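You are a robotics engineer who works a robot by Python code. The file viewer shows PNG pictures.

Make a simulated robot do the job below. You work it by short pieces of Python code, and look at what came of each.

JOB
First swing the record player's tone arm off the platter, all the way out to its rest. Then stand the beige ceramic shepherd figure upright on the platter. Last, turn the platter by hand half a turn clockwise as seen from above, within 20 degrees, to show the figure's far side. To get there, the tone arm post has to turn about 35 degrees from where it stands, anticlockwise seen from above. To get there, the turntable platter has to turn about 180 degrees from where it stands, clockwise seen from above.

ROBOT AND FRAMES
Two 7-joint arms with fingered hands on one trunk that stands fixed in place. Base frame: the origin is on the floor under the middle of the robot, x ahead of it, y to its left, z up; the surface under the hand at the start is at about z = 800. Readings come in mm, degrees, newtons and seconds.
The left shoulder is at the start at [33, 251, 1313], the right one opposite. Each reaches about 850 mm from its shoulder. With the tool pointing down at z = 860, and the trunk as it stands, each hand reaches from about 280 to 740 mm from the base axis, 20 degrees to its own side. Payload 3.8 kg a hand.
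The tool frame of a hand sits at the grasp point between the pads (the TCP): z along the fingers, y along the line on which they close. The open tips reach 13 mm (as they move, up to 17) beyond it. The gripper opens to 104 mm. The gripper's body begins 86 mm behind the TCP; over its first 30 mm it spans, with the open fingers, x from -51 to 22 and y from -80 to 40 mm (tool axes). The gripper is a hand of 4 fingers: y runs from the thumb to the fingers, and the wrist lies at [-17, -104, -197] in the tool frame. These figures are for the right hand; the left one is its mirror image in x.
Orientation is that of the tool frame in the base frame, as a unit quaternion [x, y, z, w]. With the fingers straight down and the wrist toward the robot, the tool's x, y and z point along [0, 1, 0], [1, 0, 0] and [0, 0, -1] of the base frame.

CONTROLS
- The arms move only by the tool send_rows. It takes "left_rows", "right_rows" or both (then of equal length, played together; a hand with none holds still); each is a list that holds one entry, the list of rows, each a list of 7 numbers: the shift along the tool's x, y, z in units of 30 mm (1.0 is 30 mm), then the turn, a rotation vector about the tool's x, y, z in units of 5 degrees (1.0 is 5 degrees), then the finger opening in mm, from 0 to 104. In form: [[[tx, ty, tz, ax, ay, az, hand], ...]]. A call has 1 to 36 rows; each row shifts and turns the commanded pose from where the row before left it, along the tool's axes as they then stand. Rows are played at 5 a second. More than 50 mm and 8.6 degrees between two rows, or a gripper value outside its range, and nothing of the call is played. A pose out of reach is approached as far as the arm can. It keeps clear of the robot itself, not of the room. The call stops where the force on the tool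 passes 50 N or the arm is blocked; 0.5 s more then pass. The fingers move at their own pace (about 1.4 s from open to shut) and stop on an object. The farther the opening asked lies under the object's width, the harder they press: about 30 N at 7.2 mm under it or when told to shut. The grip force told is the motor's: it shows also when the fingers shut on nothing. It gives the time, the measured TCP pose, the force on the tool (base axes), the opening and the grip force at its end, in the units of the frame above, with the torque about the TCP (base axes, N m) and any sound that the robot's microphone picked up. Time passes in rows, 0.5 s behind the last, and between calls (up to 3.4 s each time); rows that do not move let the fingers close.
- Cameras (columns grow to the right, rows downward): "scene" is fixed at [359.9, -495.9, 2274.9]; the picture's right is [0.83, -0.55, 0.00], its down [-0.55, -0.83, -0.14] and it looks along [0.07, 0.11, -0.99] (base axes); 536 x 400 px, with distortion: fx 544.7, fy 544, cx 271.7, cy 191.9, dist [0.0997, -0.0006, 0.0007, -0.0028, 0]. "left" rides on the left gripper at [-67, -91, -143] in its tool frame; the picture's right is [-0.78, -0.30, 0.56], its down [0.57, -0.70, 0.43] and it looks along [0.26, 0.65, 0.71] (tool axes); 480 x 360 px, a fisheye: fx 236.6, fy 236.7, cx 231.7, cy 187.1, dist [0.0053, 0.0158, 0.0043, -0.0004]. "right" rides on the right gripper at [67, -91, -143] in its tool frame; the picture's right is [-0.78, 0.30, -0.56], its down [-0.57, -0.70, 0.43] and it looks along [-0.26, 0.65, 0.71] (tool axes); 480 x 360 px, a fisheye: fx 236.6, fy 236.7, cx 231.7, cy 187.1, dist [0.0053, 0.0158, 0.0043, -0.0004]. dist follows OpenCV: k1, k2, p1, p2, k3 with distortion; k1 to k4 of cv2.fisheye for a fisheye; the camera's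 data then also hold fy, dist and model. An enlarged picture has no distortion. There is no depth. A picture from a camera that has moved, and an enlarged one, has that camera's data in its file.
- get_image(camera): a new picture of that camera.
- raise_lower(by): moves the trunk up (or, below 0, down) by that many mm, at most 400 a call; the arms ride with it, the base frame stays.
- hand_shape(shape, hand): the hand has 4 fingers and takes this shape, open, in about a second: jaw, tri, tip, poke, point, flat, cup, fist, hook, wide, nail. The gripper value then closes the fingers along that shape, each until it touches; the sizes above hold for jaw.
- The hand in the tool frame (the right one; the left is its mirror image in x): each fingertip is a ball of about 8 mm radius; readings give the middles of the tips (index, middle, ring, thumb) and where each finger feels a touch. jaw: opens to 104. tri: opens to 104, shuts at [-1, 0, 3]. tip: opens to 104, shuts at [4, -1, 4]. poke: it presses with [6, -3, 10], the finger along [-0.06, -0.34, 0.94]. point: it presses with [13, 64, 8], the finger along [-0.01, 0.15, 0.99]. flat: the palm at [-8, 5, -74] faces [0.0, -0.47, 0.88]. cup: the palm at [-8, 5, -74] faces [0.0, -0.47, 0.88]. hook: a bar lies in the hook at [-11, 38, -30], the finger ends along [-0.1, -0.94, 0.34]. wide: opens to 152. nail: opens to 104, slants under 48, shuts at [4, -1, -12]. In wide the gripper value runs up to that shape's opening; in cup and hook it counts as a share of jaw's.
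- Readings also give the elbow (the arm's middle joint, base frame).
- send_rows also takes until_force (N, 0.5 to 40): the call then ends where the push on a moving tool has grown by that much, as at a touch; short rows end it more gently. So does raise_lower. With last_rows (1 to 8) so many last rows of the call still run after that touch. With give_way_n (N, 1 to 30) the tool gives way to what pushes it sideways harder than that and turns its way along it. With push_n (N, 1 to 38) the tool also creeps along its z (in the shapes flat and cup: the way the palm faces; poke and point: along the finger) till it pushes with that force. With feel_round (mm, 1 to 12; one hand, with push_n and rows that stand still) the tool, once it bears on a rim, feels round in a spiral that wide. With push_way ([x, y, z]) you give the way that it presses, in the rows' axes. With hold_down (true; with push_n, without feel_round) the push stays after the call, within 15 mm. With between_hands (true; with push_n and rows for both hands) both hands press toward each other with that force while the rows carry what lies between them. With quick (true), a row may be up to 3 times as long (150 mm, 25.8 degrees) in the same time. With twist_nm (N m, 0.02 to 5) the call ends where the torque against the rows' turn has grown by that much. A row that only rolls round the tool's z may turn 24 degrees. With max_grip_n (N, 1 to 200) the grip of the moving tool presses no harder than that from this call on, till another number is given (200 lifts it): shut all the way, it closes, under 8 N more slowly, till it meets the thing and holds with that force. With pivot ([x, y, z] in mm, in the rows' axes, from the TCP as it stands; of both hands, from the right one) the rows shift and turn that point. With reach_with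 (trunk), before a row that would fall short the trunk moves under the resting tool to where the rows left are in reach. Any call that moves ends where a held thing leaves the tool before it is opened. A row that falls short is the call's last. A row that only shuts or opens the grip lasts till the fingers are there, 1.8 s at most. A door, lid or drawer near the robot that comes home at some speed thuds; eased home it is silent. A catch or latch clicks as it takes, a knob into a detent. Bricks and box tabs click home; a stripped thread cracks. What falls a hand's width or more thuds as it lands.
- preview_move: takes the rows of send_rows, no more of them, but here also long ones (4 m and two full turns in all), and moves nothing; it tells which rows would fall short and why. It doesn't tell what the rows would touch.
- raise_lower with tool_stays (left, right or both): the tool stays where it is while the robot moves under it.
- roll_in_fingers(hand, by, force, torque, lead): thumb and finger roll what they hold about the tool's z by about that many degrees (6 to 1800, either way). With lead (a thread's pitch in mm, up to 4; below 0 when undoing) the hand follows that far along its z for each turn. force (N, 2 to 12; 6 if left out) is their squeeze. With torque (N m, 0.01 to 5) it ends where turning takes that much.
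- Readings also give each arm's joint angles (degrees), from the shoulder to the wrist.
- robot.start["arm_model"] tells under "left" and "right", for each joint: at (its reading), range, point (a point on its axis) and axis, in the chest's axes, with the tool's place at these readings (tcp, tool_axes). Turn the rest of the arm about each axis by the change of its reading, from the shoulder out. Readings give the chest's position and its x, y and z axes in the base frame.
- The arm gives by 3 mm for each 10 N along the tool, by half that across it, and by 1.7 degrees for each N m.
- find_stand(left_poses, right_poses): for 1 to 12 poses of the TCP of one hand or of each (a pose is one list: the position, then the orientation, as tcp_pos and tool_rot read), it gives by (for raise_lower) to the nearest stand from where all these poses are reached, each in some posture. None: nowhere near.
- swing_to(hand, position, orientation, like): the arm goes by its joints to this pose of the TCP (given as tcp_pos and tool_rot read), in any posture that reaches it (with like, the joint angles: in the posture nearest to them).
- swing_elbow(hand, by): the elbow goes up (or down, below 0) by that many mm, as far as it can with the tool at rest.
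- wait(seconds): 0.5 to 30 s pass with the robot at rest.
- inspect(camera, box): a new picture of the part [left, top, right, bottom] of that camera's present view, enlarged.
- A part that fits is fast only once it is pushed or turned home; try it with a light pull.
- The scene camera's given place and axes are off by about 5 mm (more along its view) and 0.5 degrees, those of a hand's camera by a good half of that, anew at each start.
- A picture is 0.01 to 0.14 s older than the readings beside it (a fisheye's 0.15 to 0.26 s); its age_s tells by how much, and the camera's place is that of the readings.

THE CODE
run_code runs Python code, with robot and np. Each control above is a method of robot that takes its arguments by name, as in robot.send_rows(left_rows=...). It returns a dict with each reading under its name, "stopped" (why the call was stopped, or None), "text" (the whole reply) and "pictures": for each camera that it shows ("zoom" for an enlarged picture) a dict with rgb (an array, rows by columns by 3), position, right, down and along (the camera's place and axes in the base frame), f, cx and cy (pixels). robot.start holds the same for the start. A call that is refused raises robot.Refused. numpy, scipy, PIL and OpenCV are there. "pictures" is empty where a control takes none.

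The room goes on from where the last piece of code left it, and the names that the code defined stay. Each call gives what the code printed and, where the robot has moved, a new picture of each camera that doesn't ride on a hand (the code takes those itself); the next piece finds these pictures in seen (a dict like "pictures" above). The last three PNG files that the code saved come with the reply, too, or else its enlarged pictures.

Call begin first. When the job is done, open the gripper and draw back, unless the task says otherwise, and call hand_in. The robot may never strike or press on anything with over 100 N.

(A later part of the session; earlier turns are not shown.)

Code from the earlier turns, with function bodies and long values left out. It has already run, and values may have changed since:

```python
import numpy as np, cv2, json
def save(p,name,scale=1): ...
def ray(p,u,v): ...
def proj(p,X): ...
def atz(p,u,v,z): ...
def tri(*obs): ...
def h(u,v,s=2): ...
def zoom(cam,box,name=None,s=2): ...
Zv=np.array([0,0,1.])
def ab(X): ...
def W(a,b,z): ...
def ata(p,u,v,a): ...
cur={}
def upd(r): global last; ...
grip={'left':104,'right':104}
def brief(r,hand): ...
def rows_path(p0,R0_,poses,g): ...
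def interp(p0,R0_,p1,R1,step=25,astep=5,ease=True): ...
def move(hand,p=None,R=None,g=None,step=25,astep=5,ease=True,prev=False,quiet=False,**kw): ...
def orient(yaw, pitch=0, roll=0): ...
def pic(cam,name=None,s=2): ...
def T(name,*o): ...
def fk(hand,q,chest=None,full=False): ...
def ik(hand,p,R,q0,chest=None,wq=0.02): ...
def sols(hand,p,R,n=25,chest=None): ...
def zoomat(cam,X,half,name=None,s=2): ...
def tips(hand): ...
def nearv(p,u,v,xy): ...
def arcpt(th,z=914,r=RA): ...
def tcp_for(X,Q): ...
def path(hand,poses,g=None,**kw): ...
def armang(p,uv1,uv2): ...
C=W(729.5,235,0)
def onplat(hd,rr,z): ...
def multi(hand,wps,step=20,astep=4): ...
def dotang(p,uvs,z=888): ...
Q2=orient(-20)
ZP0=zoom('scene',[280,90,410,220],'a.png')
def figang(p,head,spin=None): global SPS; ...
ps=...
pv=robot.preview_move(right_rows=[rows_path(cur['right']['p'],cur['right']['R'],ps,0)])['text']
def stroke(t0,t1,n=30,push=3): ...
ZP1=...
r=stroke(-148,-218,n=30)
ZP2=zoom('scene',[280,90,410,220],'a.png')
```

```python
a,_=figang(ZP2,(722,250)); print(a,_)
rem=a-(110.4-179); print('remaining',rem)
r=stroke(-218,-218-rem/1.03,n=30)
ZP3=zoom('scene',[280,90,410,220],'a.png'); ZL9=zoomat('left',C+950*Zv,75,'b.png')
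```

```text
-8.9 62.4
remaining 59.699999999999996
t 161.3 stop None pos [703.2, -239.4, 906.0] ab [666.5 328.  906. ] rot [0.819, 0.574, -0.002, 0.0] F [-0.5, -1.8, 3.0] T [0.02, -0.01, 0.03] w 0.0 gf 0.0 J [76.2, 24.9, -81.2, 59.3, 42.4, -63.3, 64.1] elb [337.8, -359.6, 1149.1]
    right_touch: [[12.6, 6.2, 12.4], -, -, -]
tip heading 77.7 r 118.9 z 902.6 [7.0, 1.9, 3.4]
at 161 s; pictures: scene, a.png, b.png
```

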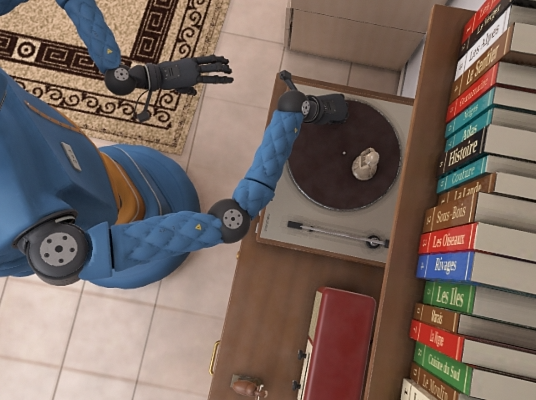

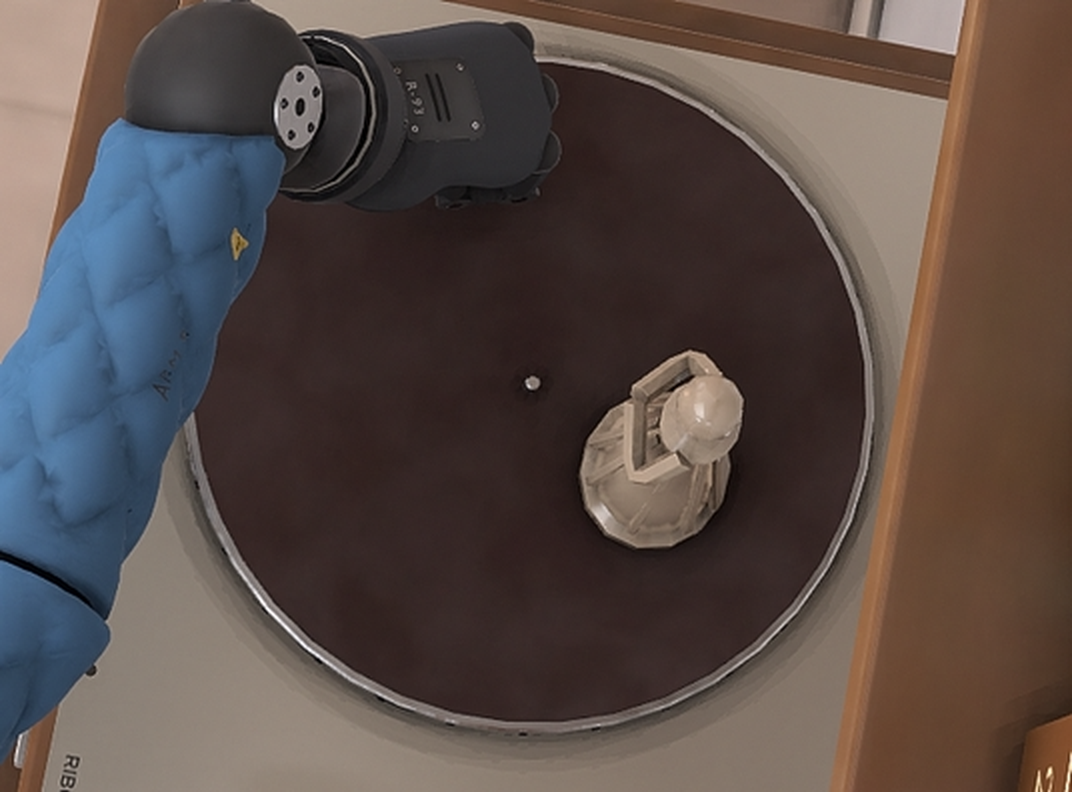

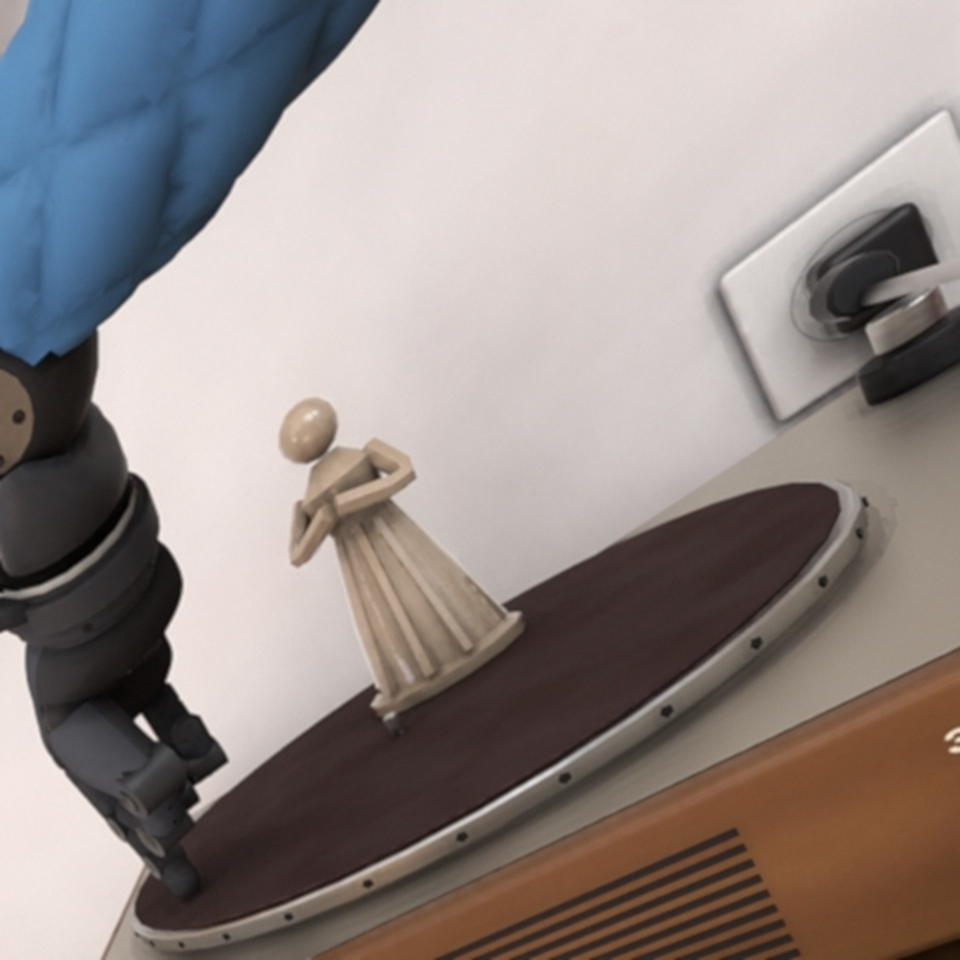

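```python
print(figang(ZP3,(709,408)))
r=move('right',cur['right']['p']+10*Zv,Q2,step=0.8,ease=False)
r=move('right',cur['right']['p']+110*Zv,Q2,step=15)
r=move('right',W(560,200,1110),Q2,step=20)
r=move('right',W(470,60,1130),Q2,step=20,prev=True)
if 'every row' in r['text']: r=move('right',W(470,60,1130),Q2,step=20)
r=upd(robot.hand_shape(shape='jaw',hand='right')); grip['right']=104
r=upd(robot.wait(seconds=3)); brief(r,'right')
ZP4=zoom('scene',[280,90,410,220],'a.png'); ZL10=zoomat('left',C+950*Zv,75,'b.png'); ZS7=zoom('scene',[280,180,395,275],'c.png')
```

```text
(np.float64(-69.1), np.float64(61.8))
t 165.1 stop None pos [704.4, -241.3, 913.7] ab [668.7 327.5 913.7] rot [0.819, 0.574, -0.003, 0.0] F [-0.1, -0.6, 0.4] T [-0.01, -0.02, 0.01] w 0.0 gf 0.0 J [76.8, 25.4, -80.8, 60.3, 42.7, -64.4, 63.6] elb [339.4, -364.0, 1154.9]
t 168.0 stop None pos [703.9, -240.2, 1025.2] ab [ 667.6  327.9 1025.2] rot [0.821, 0.571, 0.001, 0.001] F [0.1, -0.2, 0.1] T [-0.02, -0.04, -0.01] w 0.0 gf 0.0 J [85.9, 28.0, -77.8, 66.6, 48.1, -75.2, 60.7] elb [340.8, -379.0, 1203.3]
t 171.6 stop None pos [536.0, -258.1, 1108.0] ab [ 561.5  196.5 1108. ] rot [0.819, 0.574, 0.002, 0.001] F [-0.3, -0.4, 0.5] T [0.0, -0.01, 0.0] w 0.0 gf 0.0 J [89.9, 50.4, -72.5, 114.1, 56.0, -97.3, 76.4] elb [272.9, -481.5, 1232.3]
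right hand would fall short: row 13 (row 13: joint 4 at its end (1 is at the shoulder); short by 4.0 mm and 0.0 degrees; the last pose is in reach with the trunk moved by -50.0 mm; with reach_with the robot looks for a place from which the rows are in reach)
right fingertips at the last pose, as now bent (base frame): [[379.0, -281.0, 1128.0], [370.0, -296.0, 1176.0], [359.0, -313.0, 1185.0], [375.0, -279.0, 1171.0]]
t 175.6 stop None pos [536.0, -258.0, 1107.8] ab [ 561.4  196.6 1107.8] rot [0.819, 0.574, 0.002, 0.001] F [0.6, 0.1, 0.7] T [-0.01, 0.02, 0.01] w 96.7 gf 0.0 J [89.9, 50.4, -72.5, 114.1, 56.0, -97.3, 76.4] elb [272.9, -481.5, 1232.3]
at 177 s; pictures: scene, a.png, b.png, c.png
```

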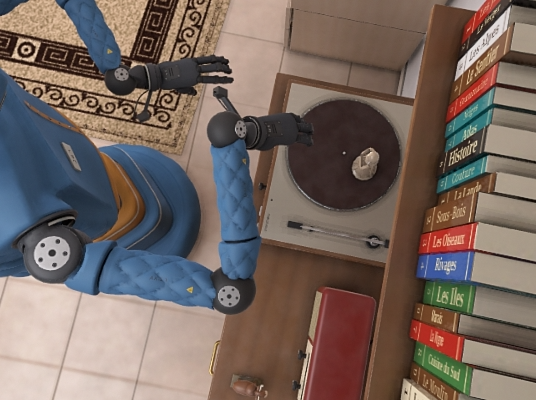

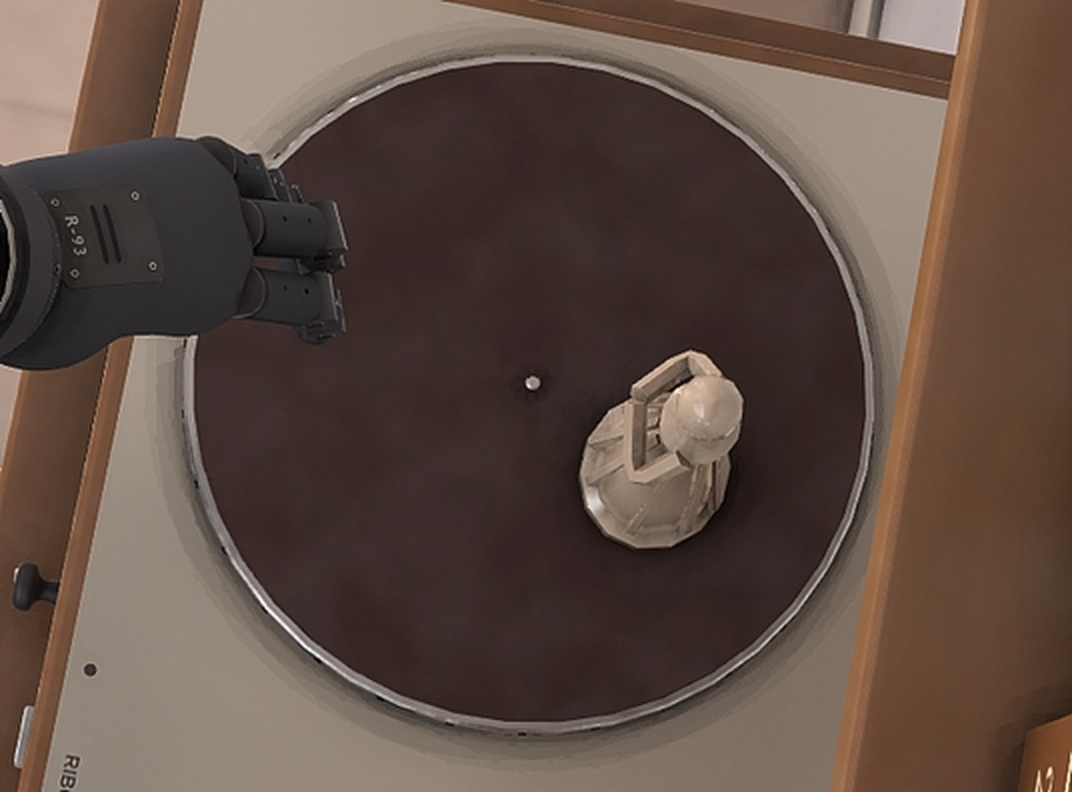

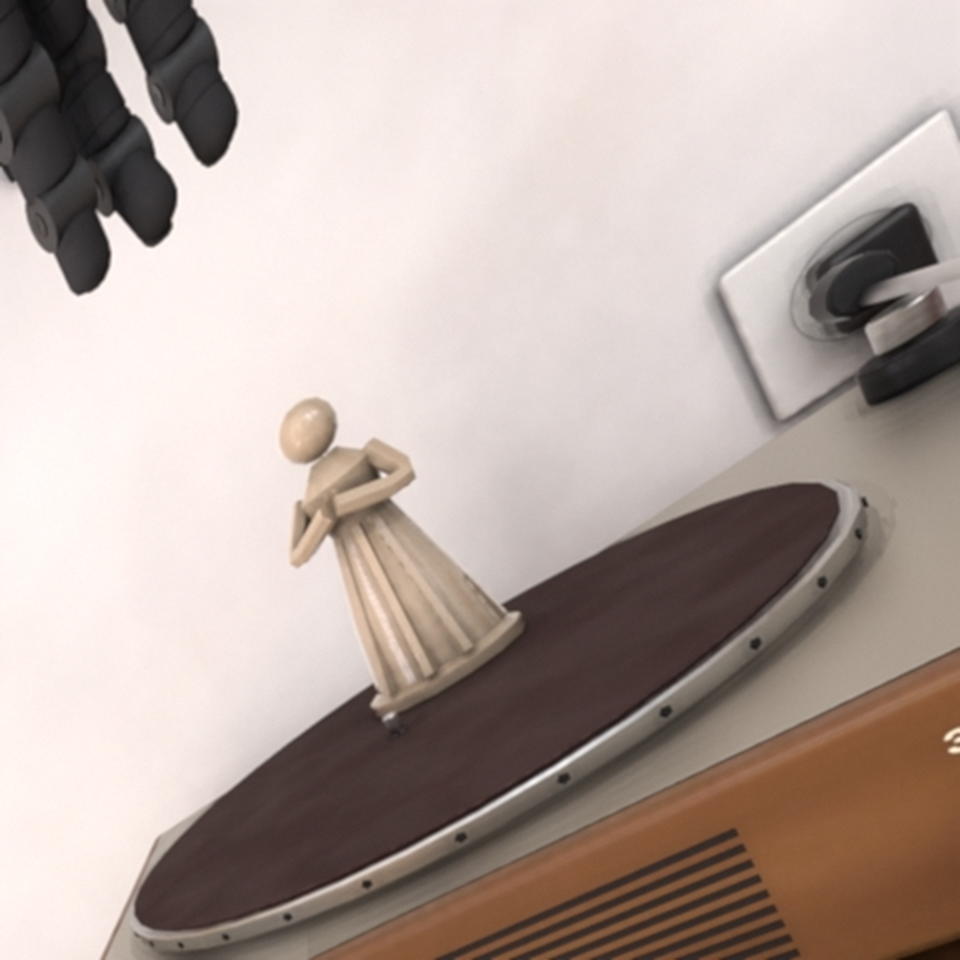

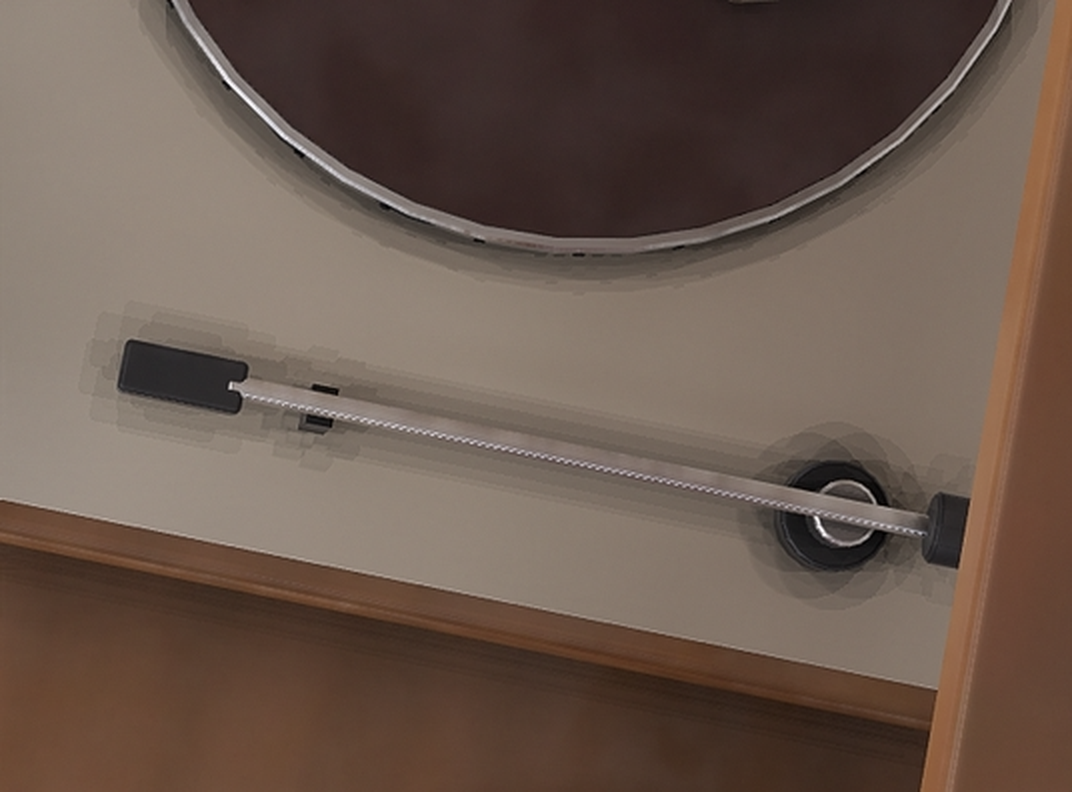

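```python
print(figang(ZP4,(709,408)), dotang(ZL10,[(460,837),(563,778),(665,711)]))
r=upd(robot.raise_lower(by=70)); brief(r,'right')
r=move('right',W(480,150,1180),Q2,g=104,prev=True)
if 'every row' in r['text']: r=move('right',W(480,150,1180),Q2,g=104)
ZE=zoom('scene',[200,60,420,400],'a.png'); pic('left','l.png')
```

```text
(np.float64(-69.1), np.float64(61.8)) [(np.float64(138.8), 886), (np.float64(150.9), 886), (np.float64(163.1), 886)]
t 180.2 stop None pos [536.7, -255.8, 1176.9] ab [ 560.4  198.6 1176.9] rot [0.818, 0.575, 0.003, 0.001] F [-0.2, 0.7, -0.6] T [-0.02, 0.0, 0.04] w 96.7 gf 0.1 J [68.4, 40.5, -46.2, 110.8, 41.9, -109.4, 63.1] elb [279.9, -441.8, 1221.5]
every row is in reach
right fingertips at the last pose, as now bent (base frame): [[505.0, -242.0, 1179.0], [498.0, -264.0, 1178.0], [490.0, -286.0, 1182.0], [390.0, -212.0, 1182.0]]
t 182.1 stop None pos [444.7, -233.4, 1180.7] ab [ 479.5  149.4 1180.7] rot [0.82, 0.573, -0.003, 0.0] F [-0.3, -0.4, -0.4] T [0.02, 0.0, 0.01] w 96.5 gf 0.1 J [79.6, 49.6, -60.6, 130.0, 56.9, -112.0, 84.6] elb [261.1, -480.1, 1268.8]
at 183 s; pictures: scene, a.png, l.png
```

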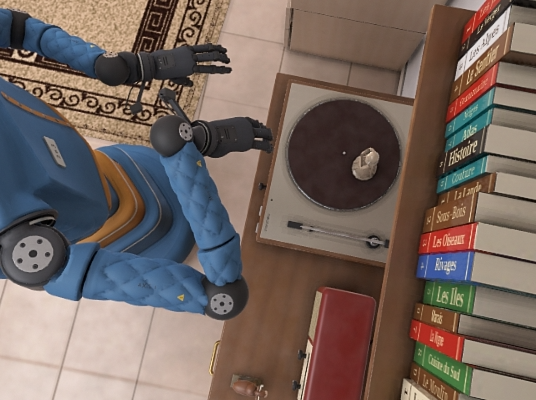

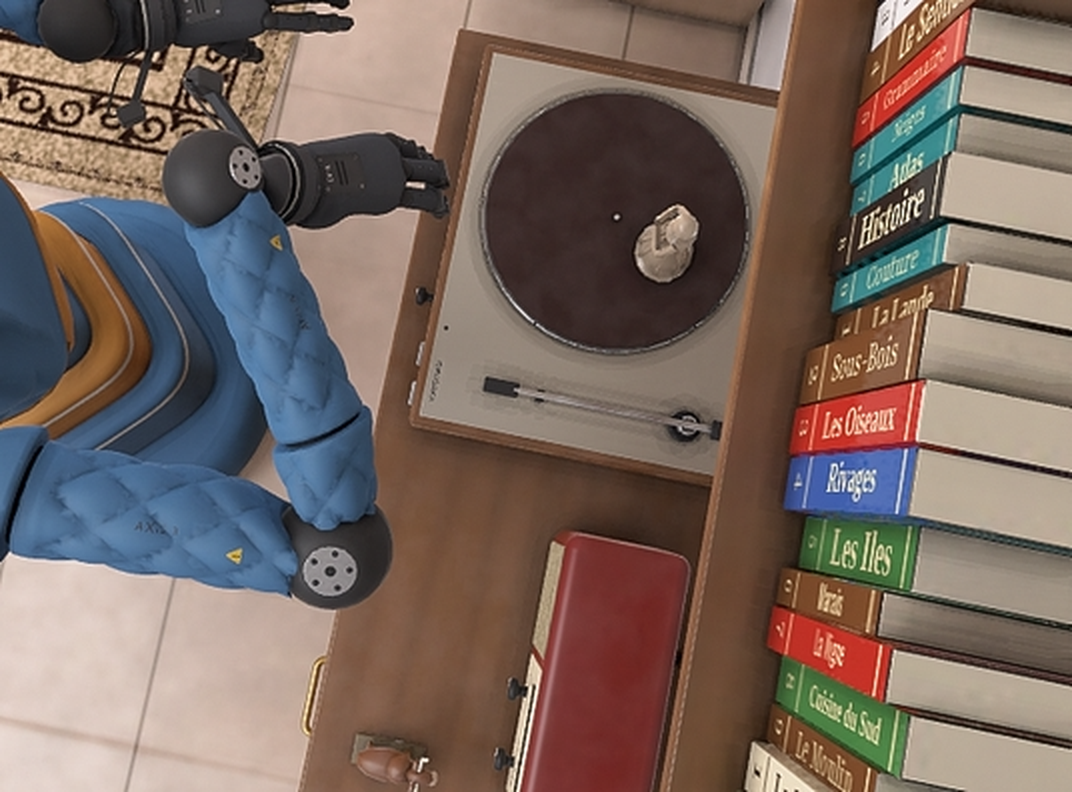

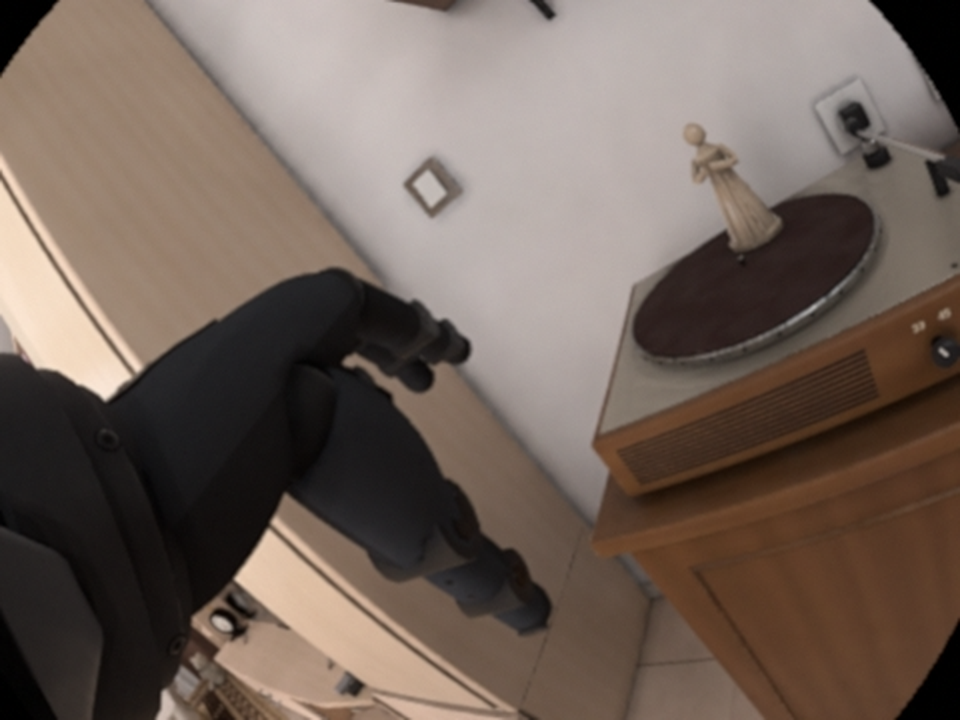

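Request:
hand_in()

```text
Handed in.
```

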